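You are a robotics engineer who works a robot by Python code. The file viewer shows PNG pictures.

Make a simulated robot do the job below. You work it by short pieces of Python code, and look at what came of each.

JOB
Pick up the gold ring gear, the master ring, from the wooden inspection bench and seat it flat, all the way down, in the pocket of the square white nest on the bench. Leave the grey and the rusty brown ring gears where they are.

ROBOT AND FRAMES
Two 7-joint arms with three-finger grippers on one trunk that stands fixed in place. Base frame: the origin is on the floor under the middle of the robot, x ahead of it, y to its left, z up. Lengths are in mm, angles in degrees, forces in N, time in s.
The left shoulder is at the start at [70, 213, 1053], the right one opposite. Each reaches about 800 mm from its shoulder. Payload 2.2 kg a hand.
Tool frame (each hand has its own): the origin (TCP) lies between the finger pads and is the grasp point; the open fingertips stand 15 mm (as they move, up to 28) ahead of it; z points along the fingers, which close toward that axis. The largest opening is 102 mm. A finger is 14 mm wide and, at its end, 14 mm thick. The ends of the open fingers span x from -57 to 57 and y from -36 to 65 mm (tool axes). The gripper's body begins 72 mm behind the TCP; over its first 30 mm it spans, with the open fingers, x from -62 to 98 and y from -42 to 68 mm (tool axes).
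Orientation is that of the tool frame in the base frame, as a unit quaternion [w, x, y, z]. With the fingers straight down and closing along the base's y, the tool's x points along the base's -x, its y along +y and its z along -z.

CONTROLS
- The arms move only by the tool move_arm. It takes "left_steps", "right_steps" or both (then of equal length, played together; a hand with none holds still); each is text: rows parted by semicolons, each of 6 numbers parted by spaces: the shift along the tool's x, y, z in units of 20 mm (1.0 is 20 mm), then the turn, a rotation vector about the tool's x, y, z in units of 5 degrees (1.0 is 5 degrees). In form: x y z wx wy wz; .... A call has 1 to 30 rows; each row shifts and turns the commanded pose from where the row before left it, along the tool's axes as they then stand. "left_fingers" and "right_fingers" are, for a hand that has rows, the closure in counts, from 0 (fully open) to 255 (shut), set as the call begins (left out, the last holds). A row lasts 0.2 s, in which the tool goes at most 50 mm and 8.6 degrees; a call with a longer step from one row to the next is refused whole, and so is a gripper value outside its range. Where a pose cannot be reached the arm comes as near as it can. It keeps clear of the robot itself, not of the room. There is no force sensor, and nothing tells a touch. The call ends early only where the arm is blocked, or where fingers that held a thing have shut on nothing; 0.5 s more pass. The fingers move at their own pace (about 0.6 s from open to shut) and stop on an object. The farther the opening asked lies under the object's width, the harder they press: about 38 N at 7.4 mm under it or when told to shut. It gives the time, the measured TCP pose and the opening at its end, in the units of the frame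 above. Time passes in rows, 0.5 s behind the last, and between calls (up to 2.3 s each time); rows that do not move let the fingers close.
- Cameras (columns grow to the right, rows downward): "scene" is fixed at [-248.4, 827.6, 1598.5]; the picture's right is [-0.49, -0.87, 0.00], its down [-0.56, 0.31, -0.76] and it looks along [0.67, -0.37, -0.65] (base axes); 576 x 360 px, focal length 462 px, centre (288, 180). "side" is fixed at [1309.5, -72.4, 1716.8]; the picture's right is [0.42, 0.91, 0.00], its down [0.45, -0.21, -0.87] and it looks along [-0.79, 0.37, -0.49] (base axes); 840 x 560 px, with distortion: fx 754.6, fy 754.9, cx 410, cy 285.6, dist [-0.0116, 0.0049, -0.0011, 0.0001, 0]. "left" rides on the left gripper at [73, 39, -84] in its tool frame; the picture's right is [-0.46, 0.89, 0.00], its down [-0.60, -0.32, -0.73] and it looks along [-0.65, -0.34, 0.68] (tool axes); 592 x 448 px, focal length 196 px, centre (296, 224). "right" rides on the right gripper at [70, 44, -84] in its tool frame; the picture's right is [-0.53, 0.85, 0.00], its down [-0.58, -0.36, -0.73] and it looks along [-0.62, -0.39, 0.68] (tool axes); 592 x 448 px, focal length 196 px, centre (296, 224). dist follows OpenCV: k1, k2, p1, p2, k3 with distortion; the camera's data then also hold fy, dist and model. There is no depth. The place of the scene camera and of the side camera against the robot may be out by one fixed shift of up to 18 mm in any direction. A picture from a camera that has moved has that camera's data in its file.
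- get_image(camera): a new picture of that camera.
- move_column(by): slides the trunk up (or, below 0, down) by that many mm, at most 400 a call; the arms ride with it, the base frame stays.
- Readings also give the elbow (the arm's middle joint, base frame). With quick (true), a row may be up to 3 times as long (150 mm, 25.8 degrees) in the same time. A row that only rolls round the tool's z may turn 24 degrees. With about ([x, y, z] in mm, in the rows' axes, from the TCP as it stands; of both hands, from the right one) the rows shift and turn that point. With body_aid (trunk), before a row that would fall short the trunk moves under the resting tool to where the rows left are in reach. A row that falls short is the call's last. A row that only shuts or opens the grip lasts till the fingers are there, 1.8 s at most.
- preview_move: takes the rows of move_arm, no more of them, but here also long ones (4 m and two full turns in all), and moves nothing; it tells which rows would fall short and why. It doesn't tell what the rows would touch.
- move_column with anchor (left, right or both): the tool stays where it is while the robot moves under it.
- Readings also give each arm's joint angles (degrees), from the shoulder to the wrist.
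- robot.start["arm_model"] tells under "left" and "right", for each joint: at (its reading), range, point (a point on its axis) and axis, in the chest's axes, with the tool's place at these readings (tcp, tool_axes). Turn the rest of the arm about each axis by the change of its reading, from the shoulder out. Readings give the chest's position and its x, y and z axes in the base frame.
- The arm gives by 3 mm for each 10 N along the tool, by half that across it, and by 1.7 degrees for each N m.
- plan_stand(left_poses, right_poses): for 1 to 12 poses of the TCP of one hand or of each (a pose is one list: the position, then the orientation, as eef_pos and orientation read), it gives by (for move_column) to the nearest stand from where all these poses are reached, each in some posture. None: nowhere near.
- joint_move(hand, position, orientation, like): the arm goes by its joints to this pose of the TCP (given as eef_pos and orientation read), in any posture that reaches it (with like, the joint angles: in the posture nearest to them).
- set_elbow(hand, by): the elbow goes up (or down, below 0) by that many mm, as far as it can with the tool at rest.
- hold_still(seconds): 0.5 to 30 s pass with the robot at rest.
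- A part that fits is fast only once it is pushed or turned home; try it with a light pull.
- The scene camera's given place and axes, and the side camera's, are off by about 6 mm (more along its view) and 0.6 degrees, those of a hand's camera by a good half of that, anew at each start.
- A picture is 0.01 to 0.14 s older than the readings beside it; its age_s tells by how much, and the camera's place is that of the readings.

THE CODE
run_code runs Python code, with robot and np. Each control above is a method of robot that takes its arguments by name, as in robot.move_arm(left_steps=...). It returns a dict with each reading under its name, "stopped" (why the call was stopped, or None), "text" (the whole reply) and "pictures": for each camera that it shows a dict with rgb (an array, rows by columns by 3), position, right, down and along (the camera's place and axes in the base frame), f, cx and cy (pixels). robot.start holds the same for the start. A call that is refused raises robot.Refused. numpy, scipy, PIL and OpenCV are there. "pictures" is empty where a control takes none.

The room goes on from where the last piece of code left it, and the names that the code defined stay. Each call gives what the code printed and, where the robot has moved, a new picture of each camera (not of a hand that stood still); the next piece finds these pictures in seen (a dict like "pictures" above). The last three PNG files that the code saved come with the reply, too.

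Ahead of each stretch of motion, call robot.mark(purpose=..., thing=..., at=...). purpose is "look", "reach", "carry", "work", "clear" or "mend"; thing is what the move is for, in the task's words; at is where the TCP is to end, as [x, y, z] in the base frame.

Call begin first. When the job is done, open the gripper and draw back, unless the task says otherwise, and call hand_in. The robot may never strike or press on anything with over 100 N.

Request:
begin()

```text
The code runs in /workdir/runs/start0.
clock: 0.0
left_eef_pos: [320.6, 419.0, 1227.0]
left_orientation: [0.001, -0.001, 1.0, 0.0]
left_width: 100.1
left_joint angles: [4.2, 144.2, 9.6, 70.8, 141.5, -115.2, -3.9]
left_elbow: [81.9, 386.2, 1305.3]
right_eef_pos: [414.1, 6.9, 1194.3]
right_orientation: [0.0, 0.0, 1.0, 0.0]
right_width: 99.7
right_joint angles: [136.8, 2.2, -91.7, 54.9, -49.1, 115.2, -118.6]
right_elbow: [275.2, -196.6, 1273.3]
trunk travel left (down, up): [-590.0, 350.0]
chest position: [-0.6, -0.0, 1051.7]
chest axes: [[1.0, 0.0, 0.0], [0.0, 1.0, 0.0], [0.0, 0.0, 1.0]]
at 0 s; pictures: scene, right, left, side
```

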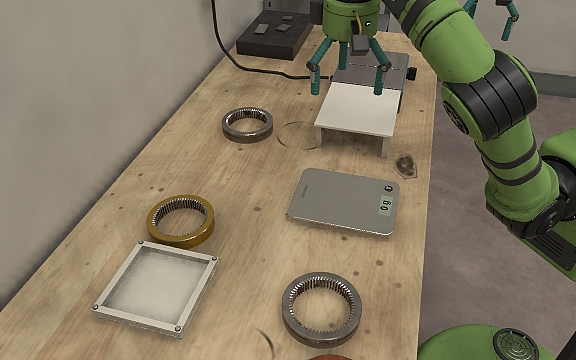

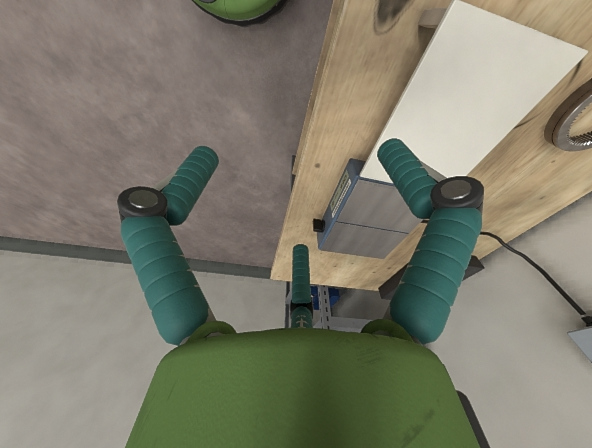

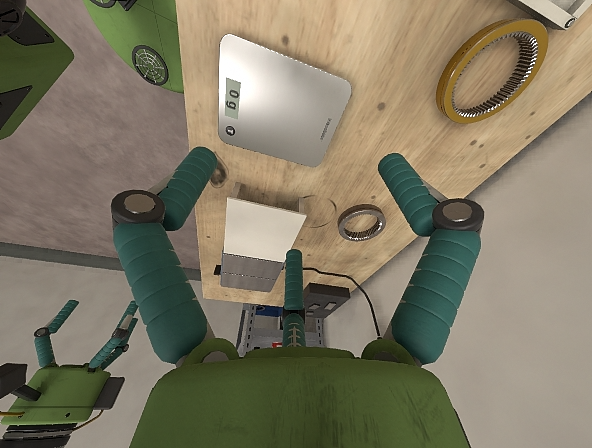

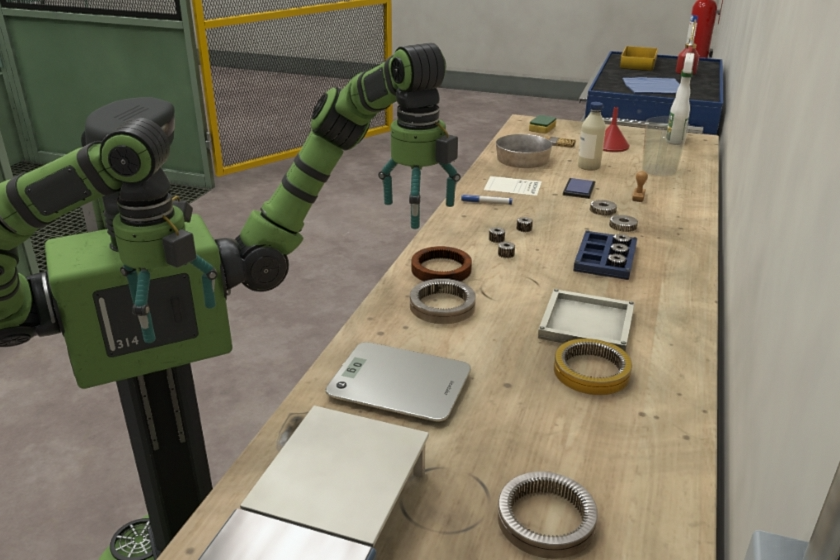

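```python
import numpy as np, cv2, json
from PIL import Image
S=robot.start
print(S.keys())
for k,p in S['pictures'].items():
    print(k,{a:(b if a!='rgb' else b.shape) for a,b in p.items()})
print(S['arm_model'])
print(S['text'])
def crop(p,x0,y0,x1,y1,s,name):
    im=Image.fromarray(p['rgb'] if isinstance(p,dict) else p).crop((x0,y0,x1,y1)).resize(((x1-x0)*s,(y1-y0)*s),Image.BICUBIC); im.save(name)
P=S['pictures']
crop(P['side'],520,275,660,405,8,'a.png')
crop(P['scene'],80,180,240,350,6,'b.png')
crop(P['left'],420,0,592,140,7,'c.png')
```

```text
dict_keys(['stopped', 'text', 'clock', 'left_eef_pos', 'left_orientation', 'left_width', 'left_joint angles', 'left_elbow', 'right_eef_pos', 'right_orientation', 'right_width', 'right_joint angles', 'right_elbow', 'trunk travel left (down, up)', 'chest position', 'chest axes', 'pictures', 'arm_model'])
scene {'position': array([-248.4,  827.6, 1598.5]), 'right': array([-0.4868, -0.8735,  0.    ]), 'down': array([-0.5635,  0.314 , -0.7641]), 'along': array([ 0.6675, -0.372 , -0.6451]), 'f': 461.5, 'cx': 288.0, 'cy': 180.0, 'age_s': 0.112, 'rgb': (360, 576, 3)}
right {'position': array([ 342.4,   52. , 1278.4]), 'right': array([ 5.330e-01,  8.461e-01, -5.000e-04]), 'down': array([ 0.5775, -0.3634,  0.731 ]), 'along': array([ 0.6184, -0.39  , -0.6823]), 'f': 195.9, 'cx': 296.0, 'cy': 224.0, 'age_s': 0.025, 'rgb': (448, 592, 3)}
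left {'position': array([ 248.5,  457.6, 1312.7]), 'right': array([0.4643, 0.8857, 0.002 ]), 'down': array([ 0.6036, -0.3181,  0.731 ]), 'along': array([ 0.6482, -0.3381, -0.6823]), 'f': 195.9, 'cx': 296.0, 'cy': 224.0, 'age_s': 0.04, 'rgb': (448, 592, 3)}
side {'position': array([1309.5,  -72.4, 1716.8]), 'right': array([0.4243, 0.9055, 0.    ]), 'down': array([ 0.4466, -0.2093, -0.8699]), 'along': array([-0.7877,  0.3691, -0.4932]), 'f': 754.6, 'cx': 410.0, 'cy': 285.6, 'fy': 754.9, 'dist': array([-0.0116,  0.0049, -0.0011,  0.0001,  0.    ]), 'model': 'radial', 'age_s': 0.093, 'rgb': (560, 840, 3)}
{'left': {'at': [4.25, 144.24, 9.64, 70.83, 141.51, -115.17, -3.94], 'range': [[-66.0, 170.0], [-23.0, 147.0], [-147.0, 147.0], [2.0, 144.0], [-164.0, 164.0], [-115.0, 115.0], [-172.0, 172.0]], 'point': [[70.0, 146.2, 0.0], [70.0, 213.3, 0.0], [64.6, 266.2, 73.2], [79.9, 385.6, 249.0], [149.5, 408.4, 307.3], [320.2, 420.5, 388.2], [320.3, 420.5, 333.2]], 'axis': [[0.0, -1.0, 0.0], [0.9973, 0.0, 0.074], [0.0601, -0.5844, -0.8092], [0.2097, 0.8, -0.5622], [-0.9021, -0.0635, -0.4269], [0.0706, -0.9975, -0.0008], [-0.0017, -0.0009, 1.0]], 'slides': [False, False, False, False, False, False, False], 'tcp': [320.6, 420.7, 174.7], 'tool_axes': [[-1.0, -0.0019, -0.0017], [-0.0019, 1.0, 0.0009], [0.0017, 0.0009, -1.0]]}, 'right': {'at': [136.84, 2.21, -91.74, 54.88, -49.15, 115.16, -118.56], 'range': [[-66.0, 170.0], [-23.0, 147.0], [-147.0, 147.0], [2.0, 144.0], [-164.0, 164.0], [-115.0, 115.0], [-172.0, 172.0]], 'point': [[70.0, -146.2, 0.0], [70.0, -213.3, 0.0], [131.9, -216.8, 65.9], [277.6, -196.2, 220.0], [331.4, -142.8, 274.9], [413.3, 7.7, 355.5], [413.3, 7.7, 300.5]], 'axis': [[0.0, -1.0, 0.0], [0.7294, 0.0, -0.684], [0.6835, -0.0385, 0.7289], [-0.7283, 0.0303, 0.6846], [0.4329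, 0.7948, 0.4254], [-0.8782, 0.4783, 0.0], [0.0001, 0.0002, -1.0]], 'slides': [False, False, False, False, False, False, False], 'tcp': [413.3, 7.7, 142.0], 'tool_axes': [[-1.0, 0.0003, -0.0001], [0.0003, 1.0, 0.0002], [0.0001, 0.0002, -1.0]]}}
clock: 0.0
left_eef_pos: [320.6, 419.0, 1227.0]
left_orientation: [0.001, -0.001, 1.0, 0.0]
left_width: 100.1
left_joint angles: [4.2, 144.2, 9.6, 70.8, 141.5, -115.2, -3.9]
left_elbow: [81.9, 386.2, 1305.3]
right_eef_pos: [414.1, 6.9, 1194.3]
right_orientation: [0.0, 0.0, 1.0, 0.0]
right_width: 99.7
right_joint angles: [136.8, 2.2, -91.7, 54.9, -49.1, 115.2, -118.6]
right_elbow: [275.2, -196.6, 1273.3]
trunk travel left (down, up): [-590.0, 350.0]
chest position: [-0.6, -0.0, 1051.7]
chest axes: [[1.0, 0.0, 0.0], [0.0, 1.0, 0.0], [0.0, 0.0, 1.0]]
at 0 s; pictures: a.png, b.png, c.png
```

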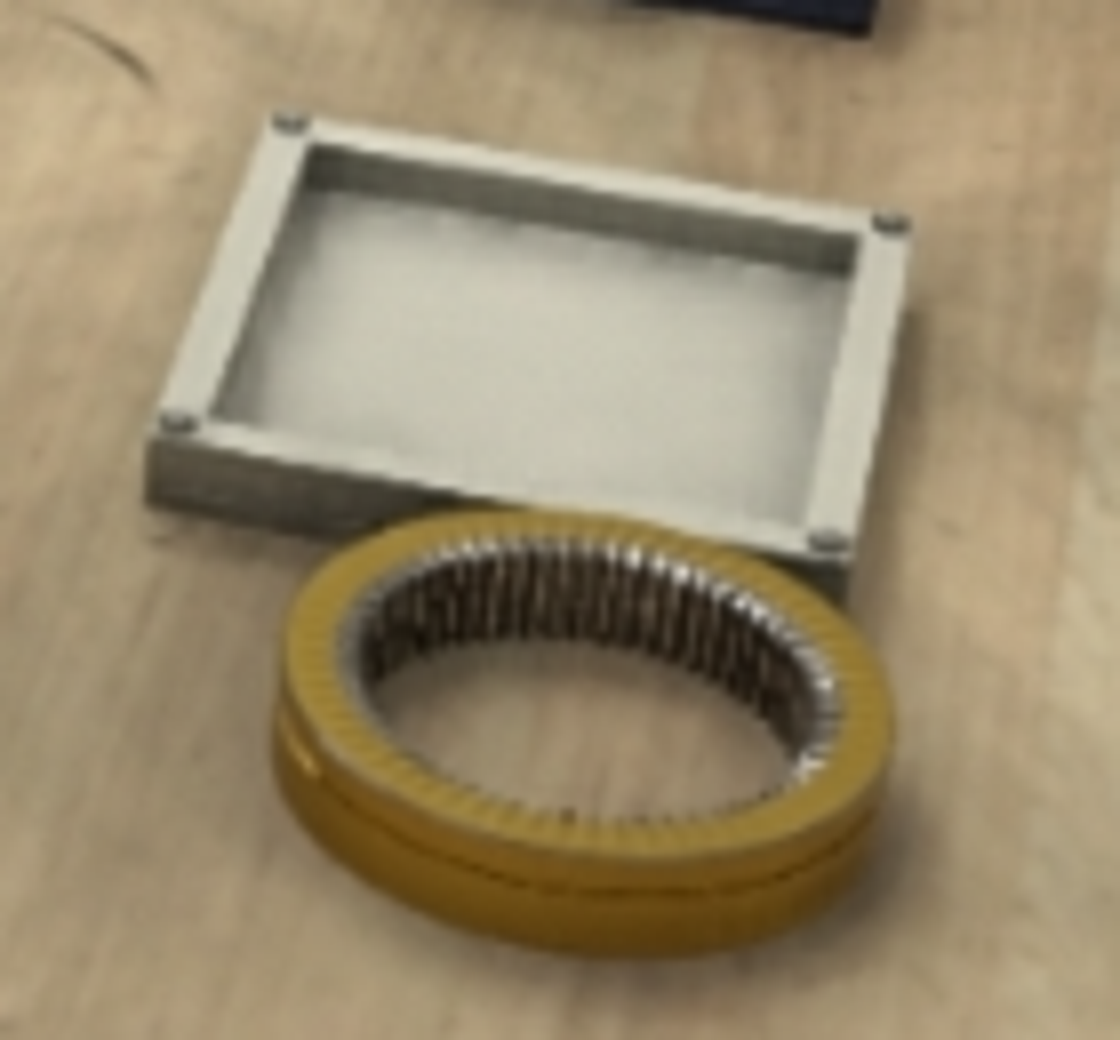

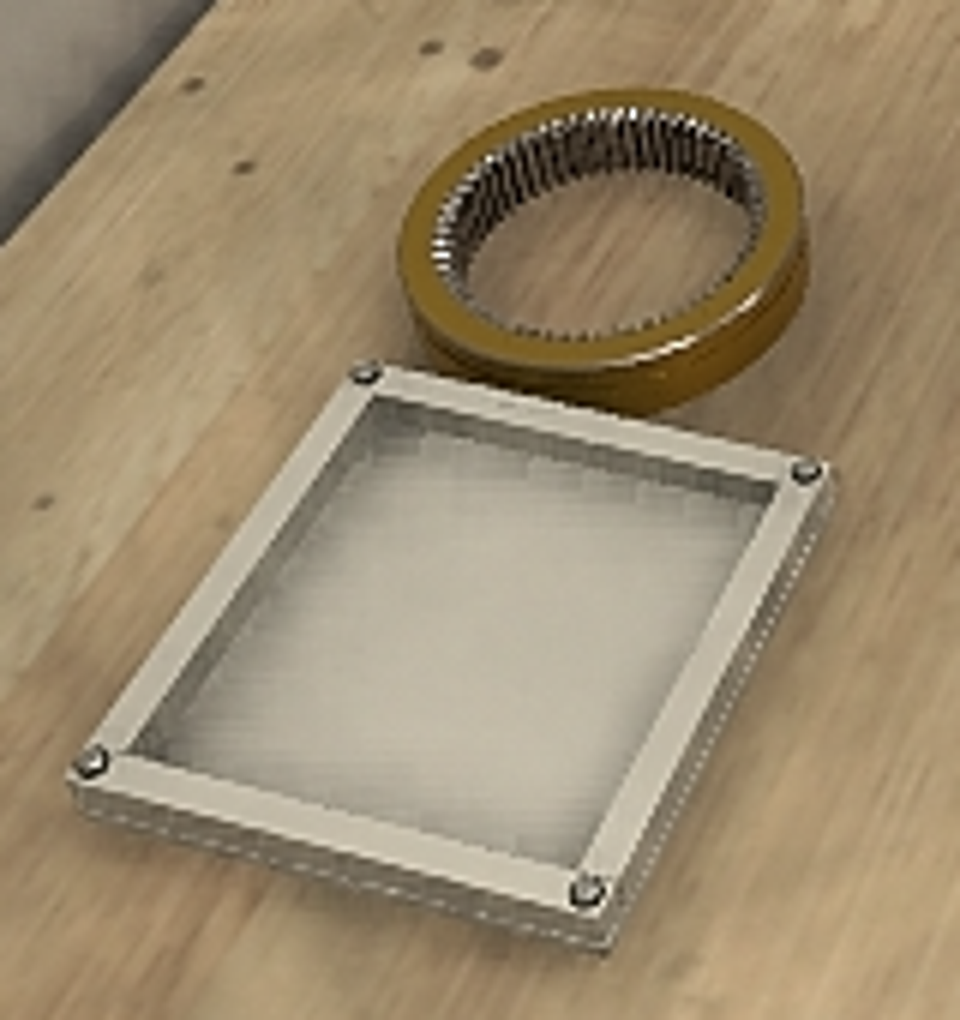

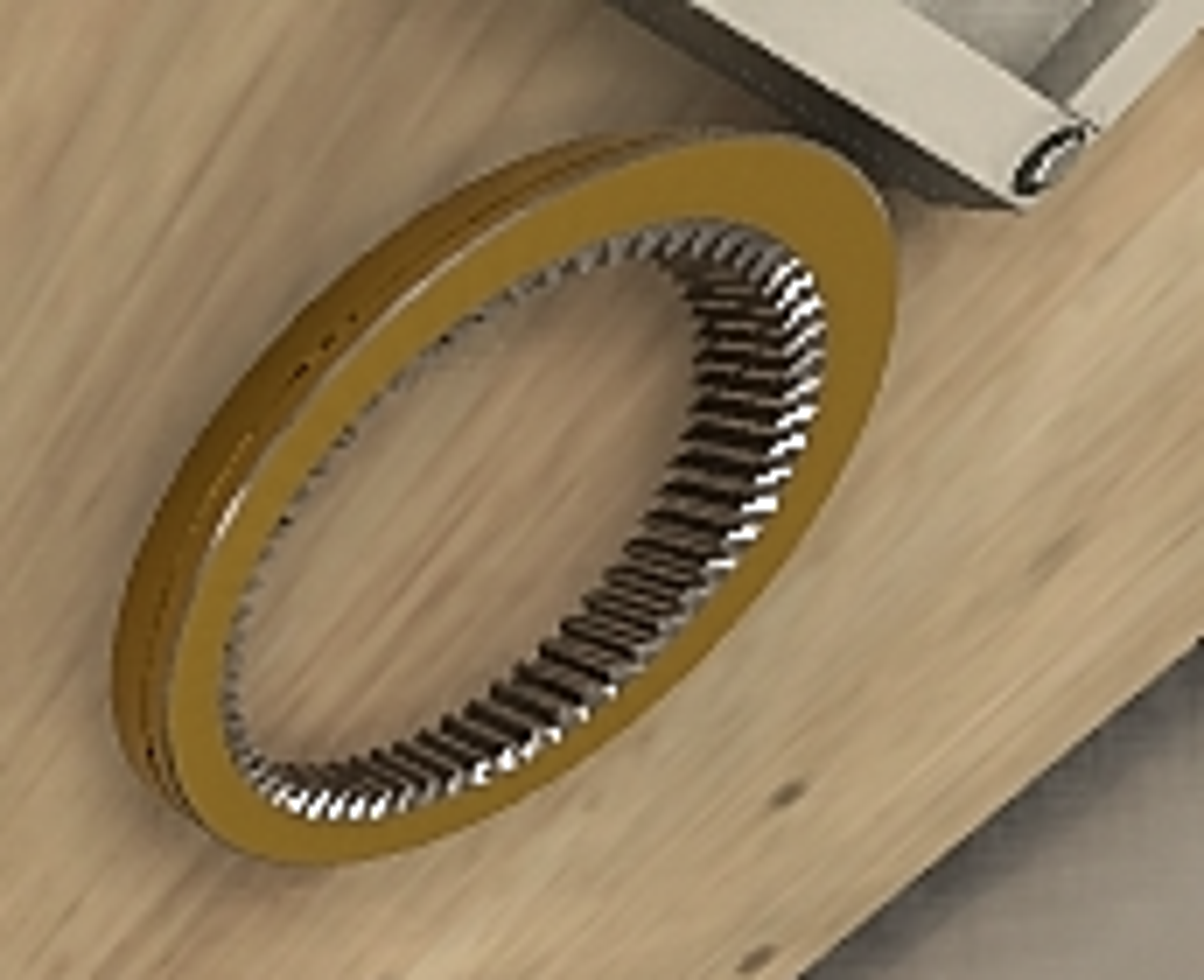

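```python
from scipy.optimize import least_squares
from scipy.spatial.transform import Rotation as Rot
def camR(p):
    R=np.array([p['right'],p['down'],p['along']]); U,_,V=np.linalg.svd(R); return U@V
def proj(p,X):
    X=np.atleast_2d(X); c=(X-p['position'])@camR(p).T
    x=c[:,0]/c[:,2]; y=c[:,1]/c[:,2]
    if 'dist' in p:
        k1,k2,p1,p2,k3=p['dist']; r2=x*x+y*y; d=1+k1*r2+k2*r2**2+k3*r2**3
        x,y=x*d+2*p1*x*y+p2*(r2+2*x*x), y*d+p1*(r2+2*y*y)+2*p2*x*y
    return np.c_[p['f']*x+p['cx'],p.get('fy',p['f'])*y+p['cy']]
def ray(p,uv):
    uv=np.atleast_2d(np.array(uv,float))
    K=np.array([[p['f'],0,p['cx']],[0,p.get('fy',p['f']),p['cy']],[0,0,1]])
    n=cv2.undistortPoints(uv.reshape(-1,1,2),K,np.array(p.get('dist',np.zeros(5)))).reshape(-1,2)
    d=np.c_[n,np.ones(len(n))]@camR(p); return d/np.linalg.norm(d,axis=1)[:,None]
def tri(obs):
    A=np.zeros((3,3));b=np.zeros(3)
    for p,uv in obs:
        d=ray(p,uv)[0]; M=np.eye(3)-np.outer(d,d); A+=M;b+=M@p['position']
    X=np.linalg.solve(A,b); return X,[np.round(proj(p,X)[0]-uv,1) for p,uv in obs]
def onz(p,uv,z):
    d=ray(p,uv); return p['position']+d*((z-p['position'][2])/d[:,2])[:,None]
np.set_printoptions(precision=2,suppress=True,linewidth=160)
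sd=lambda x,y:np.array([520+x/8,275+y/8]); sc=lambda x,y:np.array([80+x/6,180+y/6]); lf=lambda x,y:np.array([420+x/7,y/7])
pairs=[((366,372),(826,540)),((806,469),(177,420)),((587,890),(290,122)),((91,761),(890,222))]
Xs=[]
for a,b in pairs:
    X,e=tri([(P['scene'],sc(*a)),(P['side'],sd(*b))]);print(X,e);Xs.append(X)
print([np.linalg.norm(Xs[i]-Xs[i-1]) for i in range(4)])
print(tri([(P['scene'],sc(366,372)),(P['side'],sd(826,540)),(P['left'],lf(1052,160))]))
print('ring',tri([(P['scene'],sc(600,226)),(P['side'],sd(588,682))]))
for z in (850,870,890):
  for k,pts in (('scene',[sc(398,260),sc(803,200),sc(630,88),sc(570,367)]),('side',[sd(283,660),sd(893,715),sd(545,510),sd(630,858)]),('left',[lf(165,715),lf(897,265),lf(760,135),lf(310,866)])):
    Q=onz(P[k],pts,z)[:,:2]
    r=least_squares(lambda v:np.linalg.norm(Q-v[:2],axis=1)-v[2],[*Q.mean(0),60]);print(z,k,r.x,r.fun)
for k in ('scene','side','left'):
    Image.fromarray(P[k]['rgb']).resize((P[k]['rgb'].shape[1]*2,P[k]['rgb'].shape[0]*2),Image.BICUBIC).save(k+'_0.png')
```

```text
[418.77 782.51 931.46] [array([-0.6, -0.2]), array([-0.6,  0.2])]
[311.45 674.22 932.05] [array([-0.6, -0.1]), array([-0.6,  0.1])]
[203.26 781.71 931.91] [array([-0.7, -0.1]), array([-0.5,  0.1])]
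[310.6  890.25 931.83] [array([-0.6, -0.1]), array([-0.5,  0.2])]
[np.float64(152.6704367164351), np.float64(152.4622821766354), np.float64(152.50962396861894), np.float64(152.65192372051118)]
(array([422.91, 781.42, 933.08]), [array([-0.8, -2.3]), array([0.5, 0.7]), array([-0.5, -4.2])])
ring (array([443.84, 695.14, 933.5 ]), [array([-0.6, -0.1]), array([-0.7,  0.2])])
850 scene [532.37 675.57  75.9 ] [ 0.4   0.39 -0.37 -0.43]
850 side [349.47 779.35  74.52] [-0.26 -0.27  0.25  0.28]
850 left [501.16 753.04  80.79] [-0.06 -0.08  0.09  0.06]
870 scene [511.51 679.63  73.88] [ 0.39  0.38 -0.36 -0.41]
870 side [371.62 759.69  72.8 ] [-0.26 -0.26  0.24  0.27]
870 left [490.24 740.27  77.3 ] [-0.06 -0.08  0.08  0.05]
890 scene [490.65 683.69  71.85] [ 0.38  0.37 -0.35 -0.4 ]
890 side [393.77 740.04  71.08] [-0.25 -0.25  0.24  0.27]
890 left [479.32 727.5   73.81] [-0.06 -0.07  0.08  0.05]
at 0 s; pictures: scene_0.png, side_0.png, left_0.png
```

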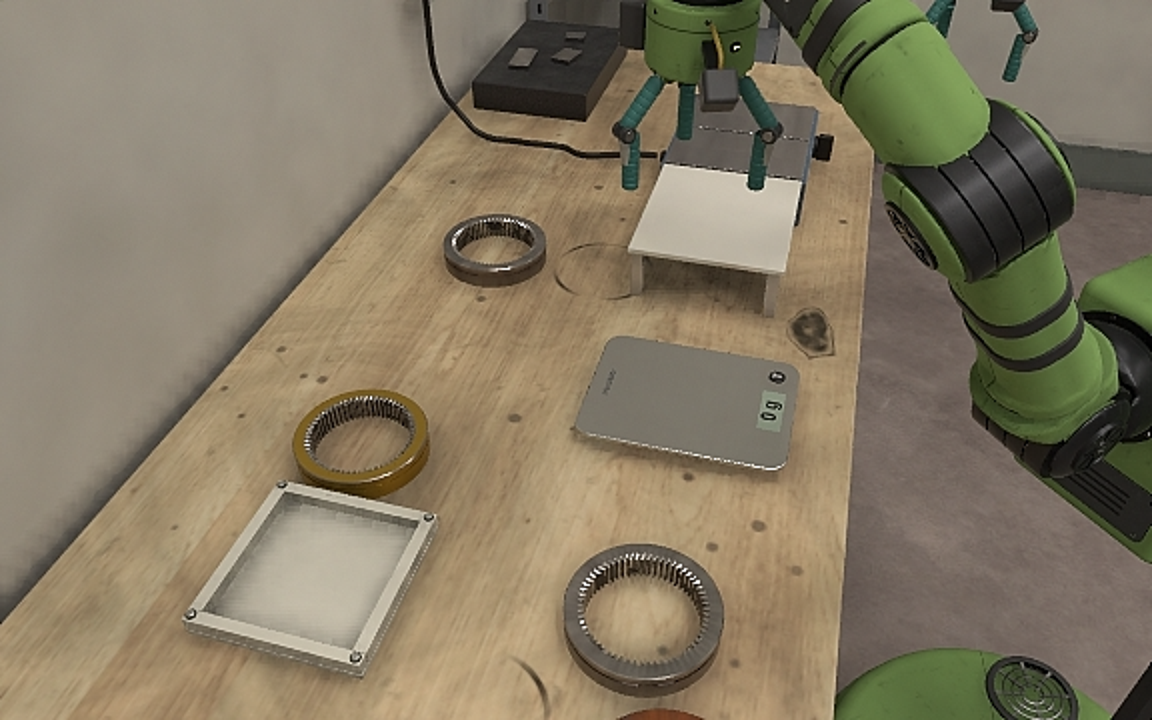

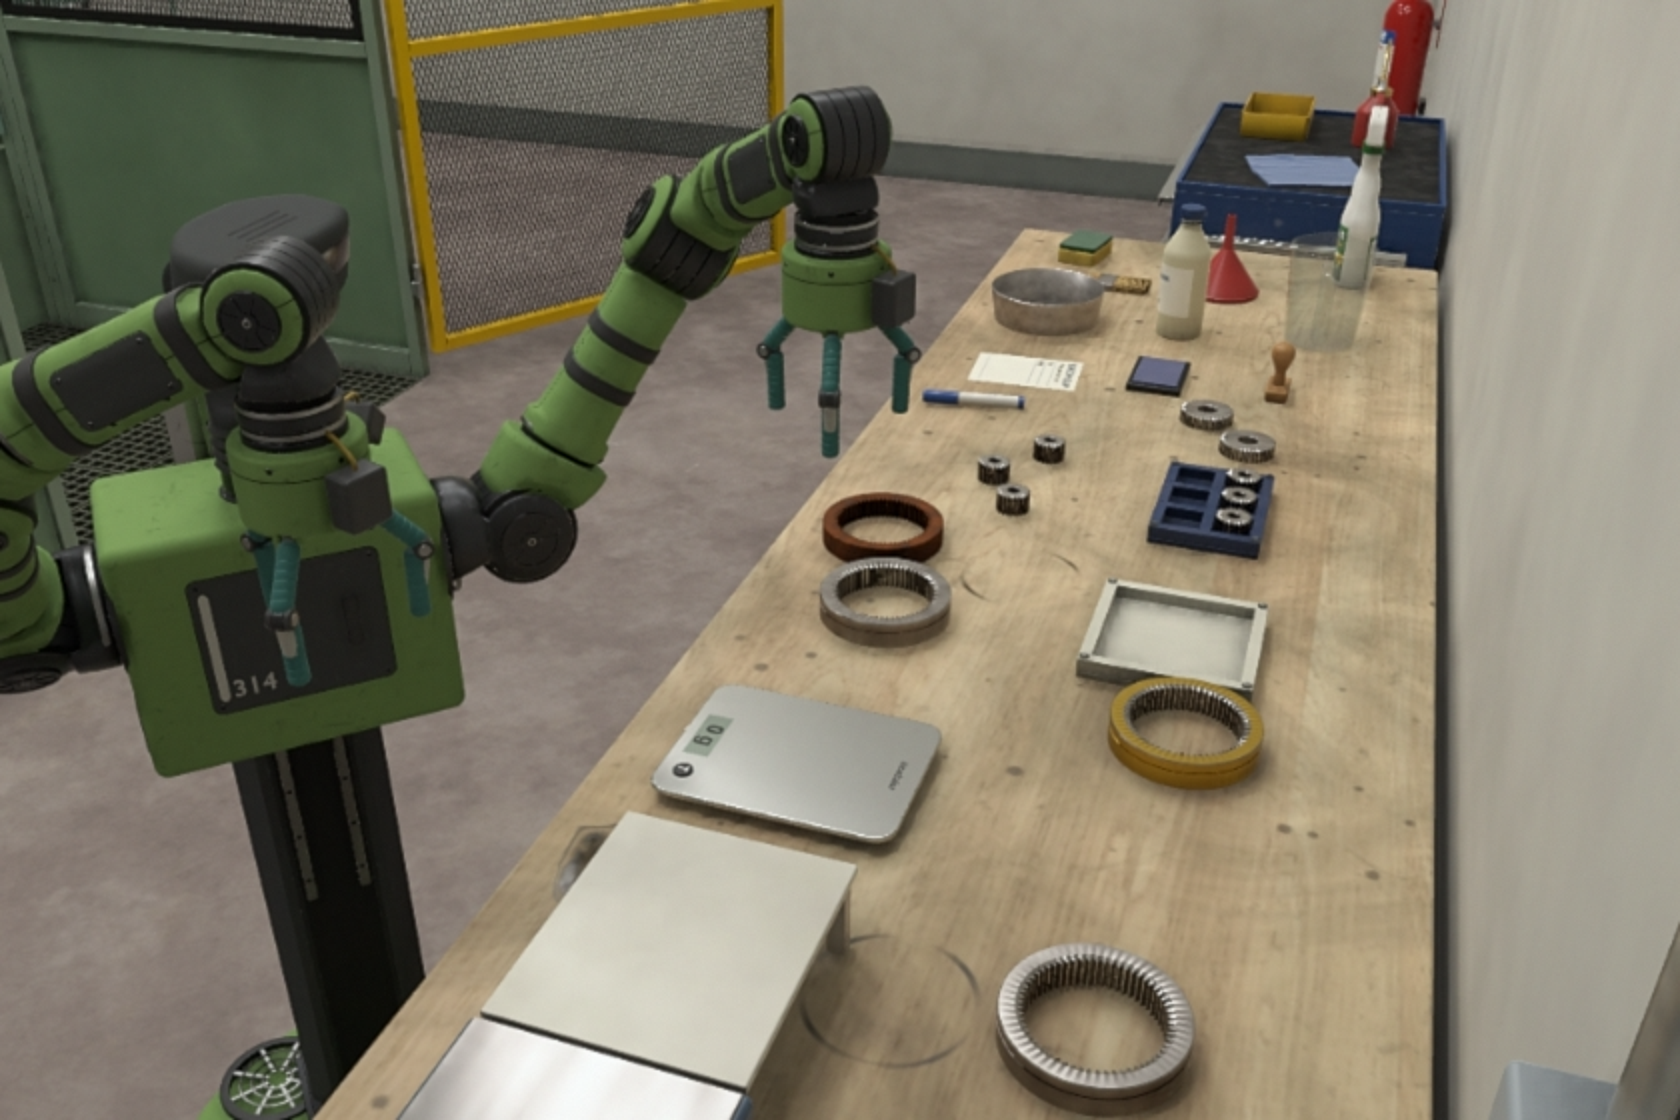

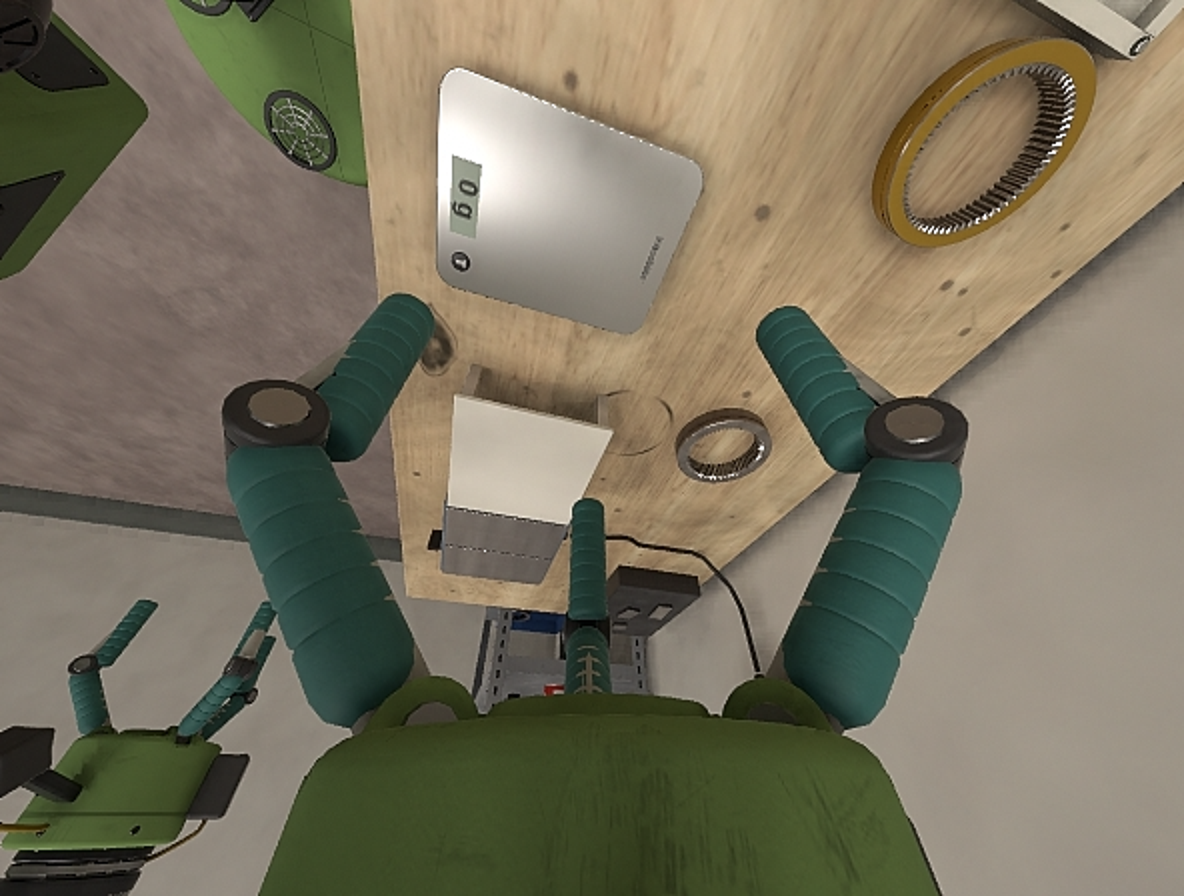

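```python
R0=np.array([[-1,0,0],[0,1,0],[0,0,-1.]])
def Ryaw(a): return Rot.from_euler('z',a,degrees=True).as_matrix()@R0
def q_of(R):
    q=Rot.from_matrix(R).as_quat(); return [float(q[3]),float(q[0]),float(q[1]),float(q[2])]
def R_of(q): return Rot.from_quat([q[1],q[2],q[3],q[0]]).as_matrix()
def pose(p,R): return [float(v) for v in p]+q_of(R)
for name,ps in (('centre ring',[pose([448,695,930],Ryaw(40))]),('centre nest',[pose([315,782,935],Ryaw(60))]),
   ('wall ring',[pose([429,642,940],Ryaw(40))]),('wall nest',[pose([315,726,945],Ryaw(60))]),('wall nest+8',[pose([320,733,945],Ryaw(60))]),
   ('all',[pose([429,642,940],Ryaw(40)),pose([429,642,1020],Ryaw(40)),pose([315,726,945],Ryaw(60)),pose([315,726,990],Ryaw(60))])):
    try:
        r=robot.plan_stand(left_poses=ps); print(name,r['text'])
    except Exception as e: print(name,e)
crop(P['side'],365,110,475,240,8,'a.png')
crop(P['scene'],295,0,405,105,9,'b.png')
crop(P['side'],105,220,235,350,8,'c.png')
```

```text
centre ring by: None
centre nest by: None
wall ring by: None
wall nest by: None
wall nest+8 by: None
all by: None
at 0 s; pictures: scene, side, a.png, b.png, c.png
```

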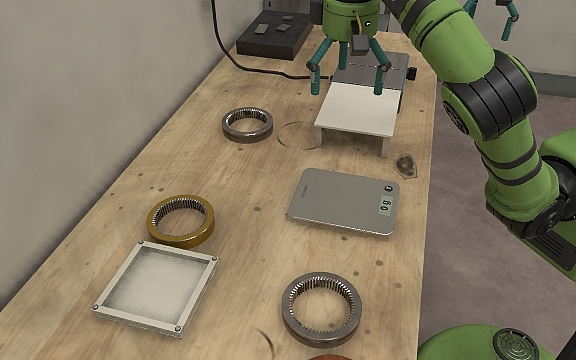

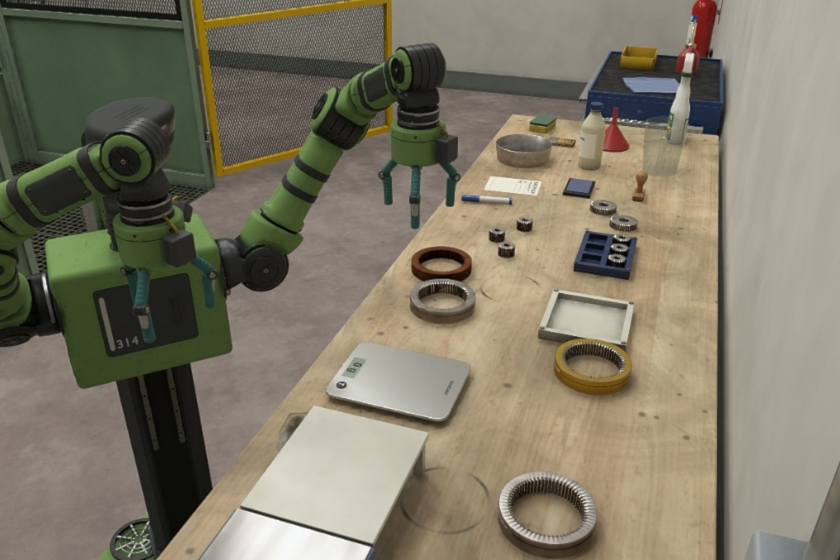

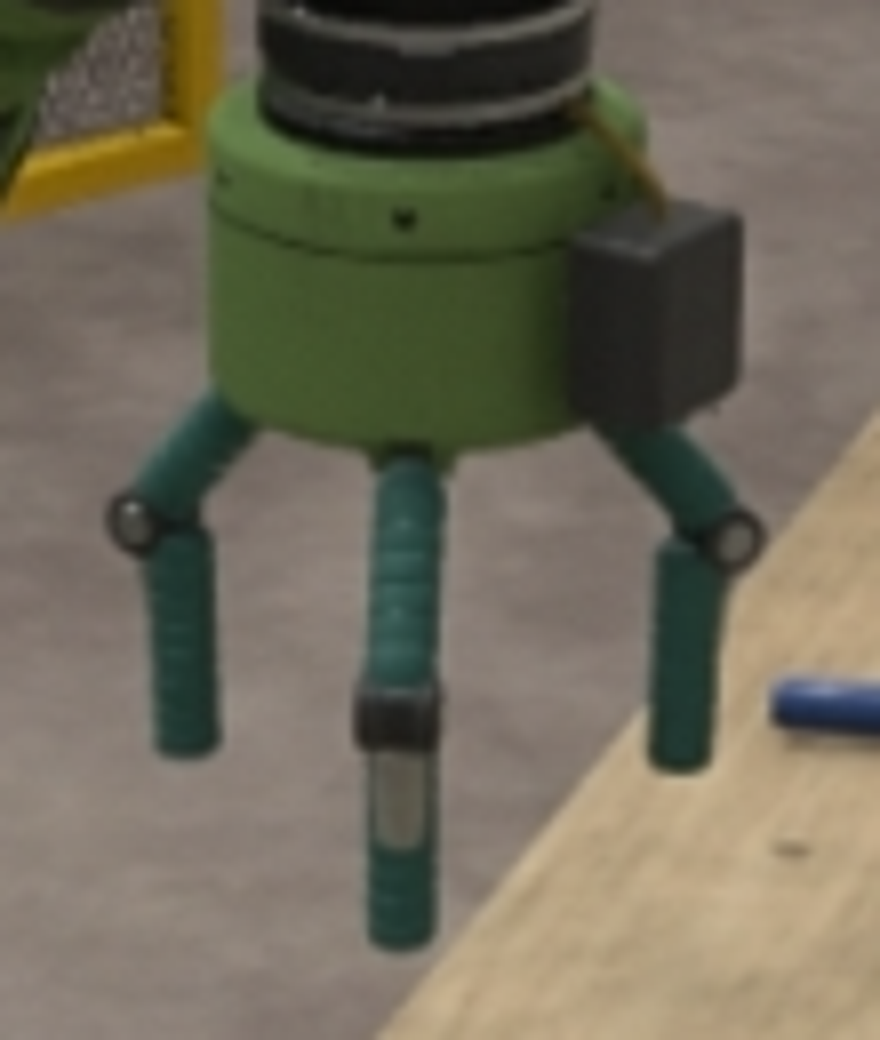

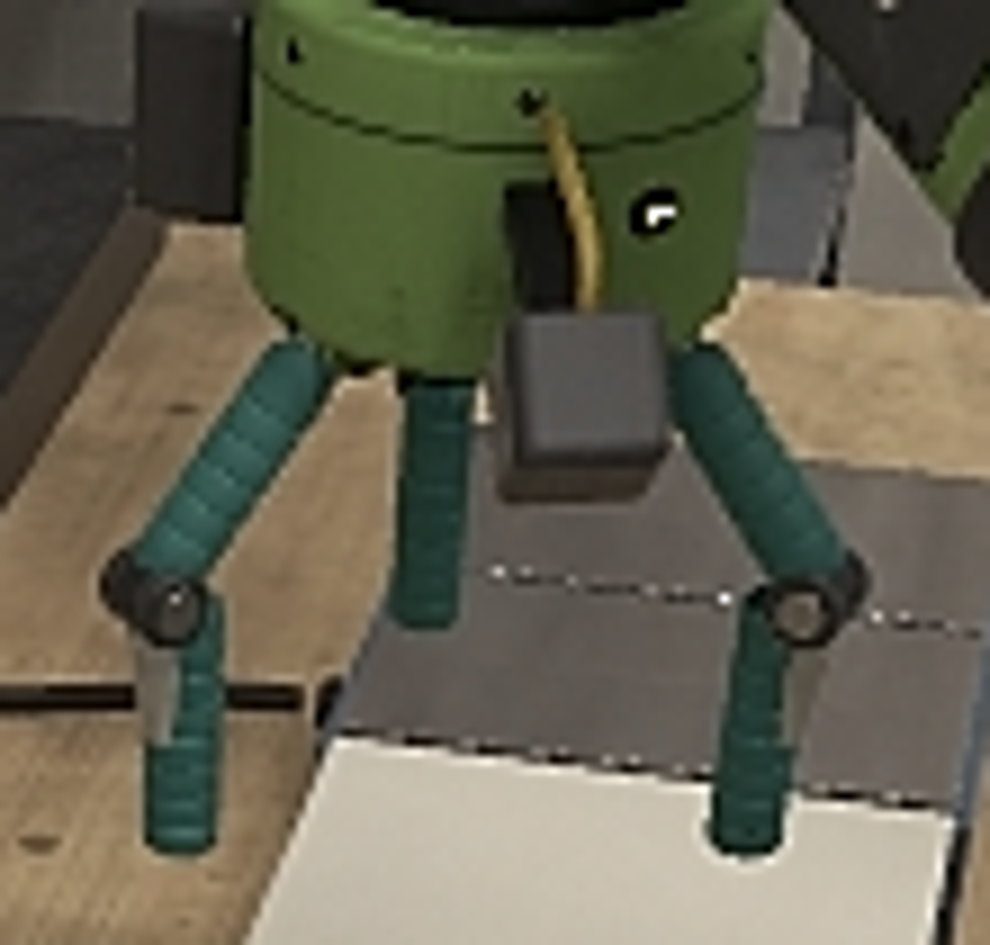

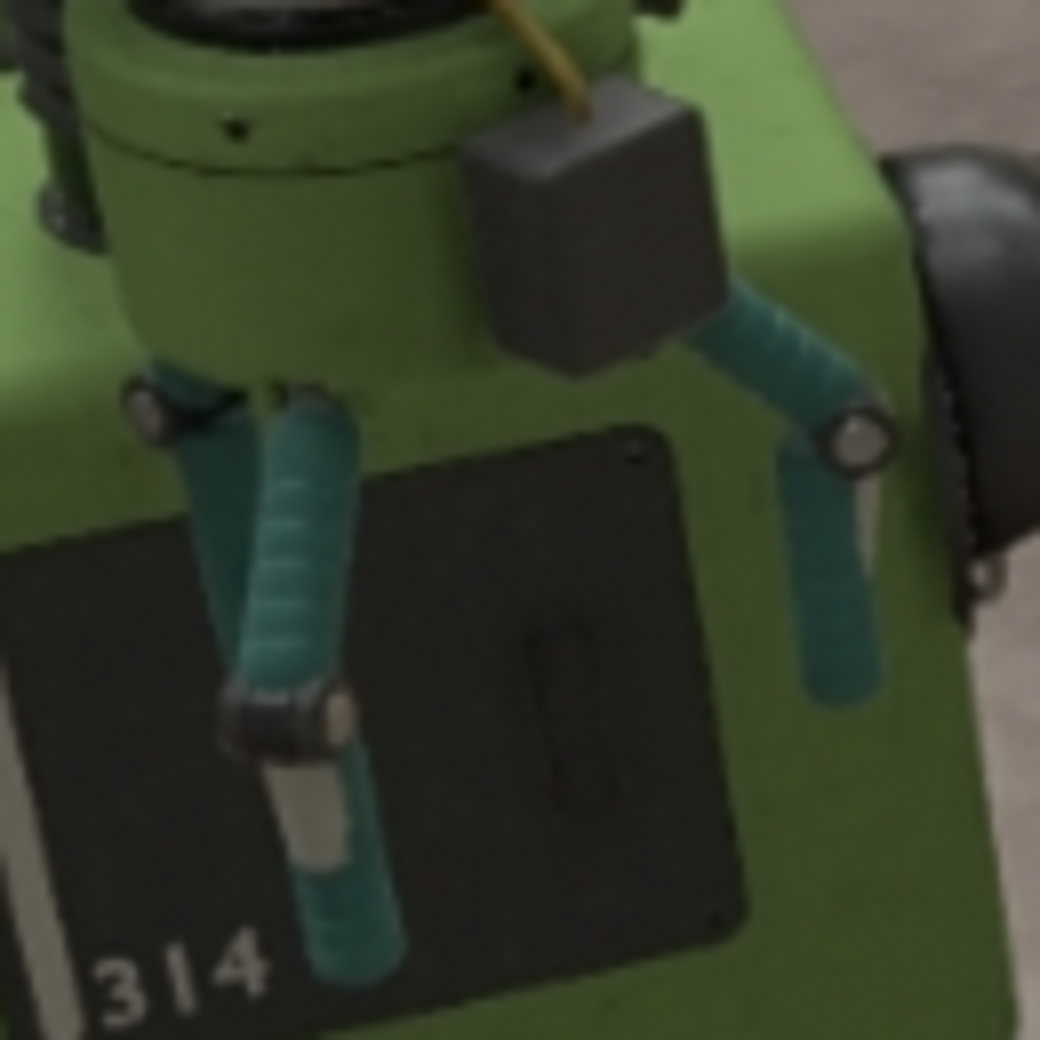

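```python
AM=S['arm_model']['left']; q0=np.array(AM['at']); lim=np.array(AM['range'])
def fk(q,chest=np.array([-0.6,0,1051.7]),allp=False):
    R=np.eye(3);t=np.zeros(3);pts=[]
    for i in range(7):
        a=np.array(AM['axis'][i]);a=a/np.linalg.norm(a);p=np.array(AM['point'][i])
        pts.append(R@p+t+chest)
        Ri=Rot.from_rotvec(a*np.radians(q[i]-q0[i])).as_matrix()
        t=t+R@(p-Ri@p);R=R@Ri
    T=R@np.array(AM['tcp'])+t+chest; RR=R@np.array(AM['tool_axes']).T
    return (T,RR,np.array(pts)) if allp else (T,RR)
for e in (2,5,10,15,20,25,30,35,40,50):
    q=q0.copy();q[3]=e;_,_,pts=fk(q,allp=True);print(e,np.linalg.norm(pts[5]-pts[1]))
def rows_from(poses,p,R):
    out=[]
    for p2,R2 in poses:
        d=R.T@(np.array(p2)-p)/20; w=Rot.from_matrix(R.T@R2).as_rotvec(degrees=True)/5
        out.append(' '.join('%.4f'%v for v in (*d,*w))); p=np.array(p2,float);R=R2
    return '; '.join(out)
pS=np.array(S['left_eef_pos']);RS=R_of(S['left_orientation'])
for tp,ya in (([429,642,940],40),([415,650,940],22),([315,726,945],60),([400,600,940],40),([448,695,930],40)):
    r=robot.preview_move(left_steps=rows_from([(tp,Ryaw(ya))],pS,RS));print(tp,r['text'])
for rad in (500,520,530,540,550,555,560):
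    a=np.radians(55);tp=[70+rad*np.cos(a),213+rad*np.sin(a),940]
    print(rad,robot.plan_stand(left_poses=[pose(tp,Ryaw(40))])['text'])
```

```text
2 580.920229045397
5 581.9620244676403
10 582.8131893917758
15 582.5566759733867
20 581.1929748023518
25 578.7246940679719
30 575.1565548542459
35 570.4953826358574
40 564.7500950118213
50 550.0532050934819
[429, 642, 940] every row is in reach
[415, 650, 940] every row is in reach
[315, 726, 945] every row is in reach
[400, 600, 940] every row is in reach
[448, 695, 930] left hand would fall short: row 1 (row 1: the arm is stretched; short by 67.0 mm and 6.0 degrees; no clear posture reaches the last pose from here; it does with the tool turned by [30.0, -3.0, 0.0] degrees about the base axes; with body_aid the robot looks for a place from which the rows are in reach)
500 by: 100.0
520 by: 100.0
530 by: 100.0
540 by: 100.0
550 by: 100.0
555 by: None
560 by: None
at 0 s; pictures: scene, side
```

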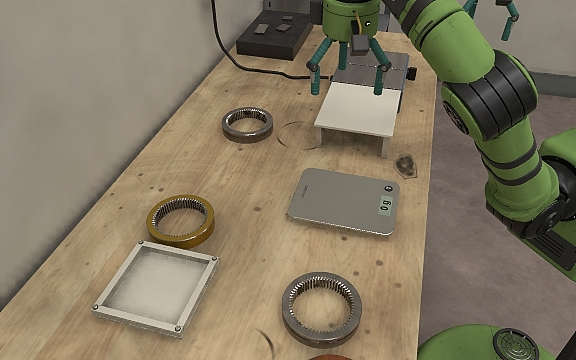

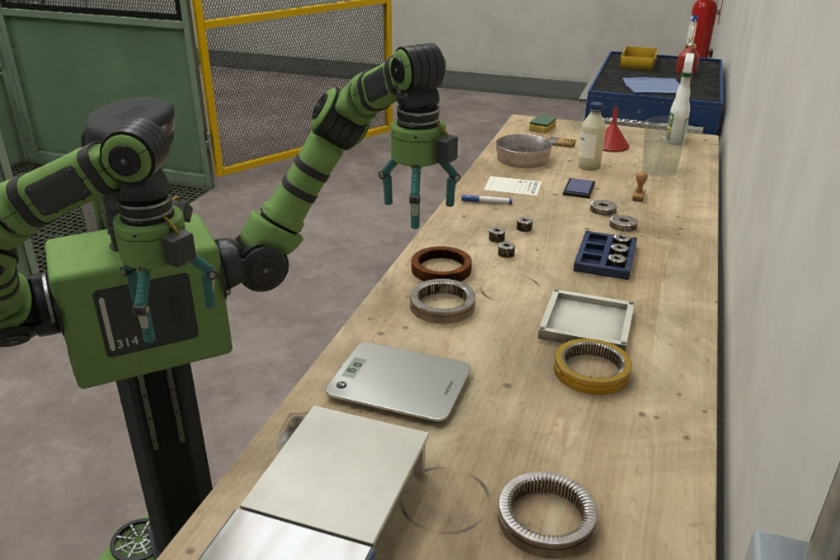

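```python
from scipy import ndimage as ndi
def spot(p,uv,r=4):
    g=p['rgb'].astype(float).mean(2); u=np.array(uv,float)
    for it in range(4):
        x0,y0=int(u[0]),int(u[1]); ys,xs=np.mgrid[y0-r-2:y0+r+3,x0-r-2:x0+r+3]
        d=np.hypot(xs+.5-u[0],ys+.5-u[1]); pa=g[ys,xs]; bg=np.median(pa[(d>r)&(d<r+2)])
        w=np.clip(bg-pa,0,None)*(d<=r); w=np.clip(w-0.35*w.max(),0,None)
        u=np.array([(w*(xs+.5)).sum(),(w*(ys+.5)).sum()])/w.sum()
    return u
spots={'A':{'scene':(514,418),'side':(1015,771),'left':(762,213)},
'B':{'scene':(321,379),'side':(1284,828),'left':(946,286)},
'C':{'scene':(305,376),'side':(1312,834),'left':(963,291)},
'D':{'scene':(281,349),'side':(1372,875),'left':(965,331)},
'E':{'scene':(241,416),'side':(1330,789),'left':(1065,227)},
'F':{'scene':(224,388),'side':(1409,823),'left':(1056,274)},
'G':{'scene':(688,477),'left':(570,79)},
'H':{'scene':(758,526),'side':(761,667)},'I':{'scene':(712,547),'side':(810,655)},'J':{'scene':(796,570),'side':(741,637)},
'K':{'scene':(842,221),'left':(416,473),'right':(634,330)}}
# views: name -> (camera key, picture, tcp, R)
pR=np.array(S['right_eef_pos']);RR_=R_of(S['right_orientation'])
V={'scene':('scene',P['scene'],None,None),'side':('side',P['side'],None,None),'left':('left',P['left'],pS,RS),'right':('right',P['right'],pR,RR_)}
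OBS=[] # (view, kind, id, uv, sigma)
for n,d in spots.items():
    for k,uv in d.items():
        u=spot(P[k],np.array(uv)/2,3 if k=='scene' else 4); OBS.append((k,'spot',n,u,0.3))
        if np.linalg.norm(u-np.array(uv)/2)>0.8: print(n,k,u,np.array(uv)/2)
for i,(a,b) in enumerate(pairs):
    OBS+= [('scene','screw',i,sc(*a),0.4),('side','screw',i,sd(*b),0.4)]
OBS.append(('left','screw',0,lf(1052,160),0.6))
for n,d in {'btn':{'scene':(777,377),'side':(682,770),'left':(461,262)},'w1':{'scene':(629,250),'side':(857,866),'left':(613,431),'right':(1174,102)},'w2':{'scene':(783,271),'side':(629,813),'left':(455,395)}}.items():
    for k,uv in d.items(): OBS.append((k,'free',n,np.array(uv)/2,0.7))
s2=lambda x,y:np.array([365+x/8,110+y/8]);s3=lambda x,y:np.array([295+x/9,y/9]);s4=lambda x,y:np.array([105+x/8,220+y/8])
for v,h,ang,uv in (('side','left',210,s2(400,930)),('side','left',-30,s2(187,740)),('side','left',90,s2(680,755)),
   ('scene','left',90,s3(181,835)),('scene','left',-30,s3(747,835)),('scene','left',210,s3(424,612)),
   ('side','right',210,s4(357,962)),('side','right',90,s4(843,690))):
    OBS.append((v,'tip',(h,ang),uv,0.6))
for v,h,ang,sg,uv in (('left','left',-30,1,(139.2,202)),('left','left',90,-1,(457,212)),('right','right',-30,1,(142,199)),('right','right',90,-1,(455,190)),
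   ('scene','left',90,-1,s3(172,611)),('scene','left',-30,1,s3(799,614)),('side','left',-30,-1,s2(133,521)),('side','left',90,1,s2(735,541)),('side','right',90,1,s4(859,439))):
    OBS.append((v,'knuck',(h,ang,sg),np.array(uv,float),0.5))
def campic(view,par):
    k,p,t,R=V[view]; q=dict(p); c=par['cam_'+k]
    Rc=camR(p)
    q['position']=p['position']+Rc.T@c[:3]+(par['shift_'+k] if k in('scene','side') else 0)
    Rn=Rot.from_rotvec(c[3:],degrees=True).as_matrix()@Rc
    if 'v_'+view in par:
        e=par['v_'+view]; q['position']=q['position']+e[:3]; Rn=Rot.from_rotvec(e[3:],degrees=True).as_matrix()@Rn
    q['right'],q['down'],q['along']=Rn; return q
def nestpt(par,i,h,z):
    n=par['nest']; a=np.radians(n[2]-90*i); return np.array([n[0]+h*2**.5*np.cos(a),n[1]+h*2**.5*np.sin(a),z])
def point(par,kind,i):
    if kind=='spot': return np.r_[par['s_'+i],par['zb']]
    if kind=='free': return par['f_'+i]
    if kind=='screw': return nestpt(par,i,*par['screw'])
    if kind=='tip':
        a=np.radians(i[1]);return V[i[0]][2]+V[i[0]][3]@np.array([57.3*np.cos(a),57.3*np.sin(a),14.5])
    if kind=='knuck':
        a=np.radians(i[1]);r,w,z=par['kn'];w=w*i[2]
        return V[i[0]][2]+V[i[0]][3]@np.array([r*np.cos(a)-w*np.sin(a),r*np.sin(a)+w*np.cos(a),z])
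par={'zb':np.array([908.]),'nest':np.array([311,782,0.]),'screw':np.array([76.3,932]),'kn':np.array([66,8,-35.])}
PRI={}
for k in V: par['cam_'+k]=np.zeros(6); PRI['cam_'+k]=np.array([3.5,3.5,6,.4,.4,.4])*(1 if k in('scene','side') else .55)
for k in('scene','side'): par['shift_'+k]=np.zeros(3);PRI['shift_'+k]=np.ones(3)*8
for n in spots:
    o=[o for o in OBS if o[2]==n][0]; par['s_'+n]=onz(V[o[0]][1],o[3],908)[0,:2]
for n in('btn','w1','w2'): par['f_'+n]=tri([(V[o[0]][1],o[3]) for o in OBS if o[2]==n])[0]
EXTRA=[]
def solve(par,verbose=True):
    keys=list(par);idx=np.cumsum([0]+[len(par[k]) for k in keys])
    un=lambda x:{k:x[idx[i]:idx[i+1]] for i,k in enumerate(keys)}
    def res(x):
        pa=un(x);C={v:campic(v,pa) for v in V}
        r=[(proj(C[v],point(pa,kind,i))[0]-uv)/s for v,kind,i,uv,s in OBS]
        r+=[pa[k]/s for k,s in PRI.items()]
        r+=[f(pa,C) for f in EXTRA]
        return np.concatenate(r)
    r=least_squares(res,np.concatenate([par[k] for k in keys]),loss='soft_l1',f_scale=2,x_scale='jac')
    sg=un(np.sqrt(np.diag(np.linalg.pinv(r.jac.T@r.jac)))); pa=un(r.x)
    if verbose:
        for k in keys:
            if k[:2] not in('s_','f_'): print(k,pa[k],'+-',sg[k])
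        for j,o in enumerate(OBS):
            e=r.fun[2*j:2*j+2]
            if np.abs(e).max()>2: print('res',o[:3],e*o[4])
        print('cost',r.cost,len(r.fun))
    return pa
par=solve(par)
C={v:campic(v,par) for v in V}
for z in (930,935,940):
  for k,pts in (('scene',[sc(398,260),sc(803,200),sc(630,88),sc(570,367)]),('side',[sd(283,660),sd(893,715),sd(545,510),sd(630,858)]),('left',[lf(165,715),lf(897,265),lf(760,135),lf(310,866)])):
    Q=onz(C[k],pts,z)[:,:2]
    r=least_squares(lambda v:np.linalg.norm(Q-v[:2],axis=1)-v[2],[*Q.mean(0),60]);print(z,k,r.x)
```

```text
B scene [161.26 189.79] [160.5 189.5]
C side [656.65 417.51] [656. 417.]
E side [662.66 390.83] [665.  394.5]
G left [285.51  40.22] [285.   39.5]
K right [317.54 165.69] [317. 165.]
zb [898.76] +- [0.85]
nest [324.21 788.43   0.28] +- [0.96 1.01 0.19]
screw [ 75.71 921.57] +- [0.24 0.96]
kn [ 65.08   7.08 -33.8 ] +- [0.38 0.78 0.64]
cam_scene [-1.68  0.88  6.51 -0.21  0.22 -0.11] +- [3.39 3.37 6.01 0.1  0.1  0.08]
cam_side [ 1.82  1.09  2.29  0.27 -0.01 -0.05] +- [3.46 3.33 5.09 0.09 0.12 0.06]
cam_left [-1.26 -3.08  1.92  0.09  0.01  0.09] +- [0.21 0.52 0.65 0.11 0.08 0.08]
cam_right [-0.94  4.59  1.89 -0.02  0.05  0.1 ] +- [0.3  0.54 0.66 0.17 0.14 0.1 ]
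shift_scene [  9.84   5.39 -12.89] +- [4.89 3.98 4.88]
shift_side [ 3.33 10.29 -7.6 ] +- [4.71 4.24 4.2 ]
res ('scene', 'spot', 'E') [1.1  0.67]
res ('side', 'spot', 'E') [14.3  2.3]
res ('left', 'spot', 'E') [-0.24 -1.47]
cost 136.64615936905835 160
930 scene [451.95 701.62  66.47]
930 side [460.94 696.92  66.12]
930 left [454.25 698.23  66.13]
935 scene [446.68 702.62  65.96]
935 side [466.42 692.06  65.7 ]
935 left [451.52 695.05  65.26]
940 scene [441.41 703.63  65.45]
940 side [471.9  687.19  65.27]
940 left [448.79 691.86  64.39]
at 0 s; pictures: none, as the robot has not moved
```

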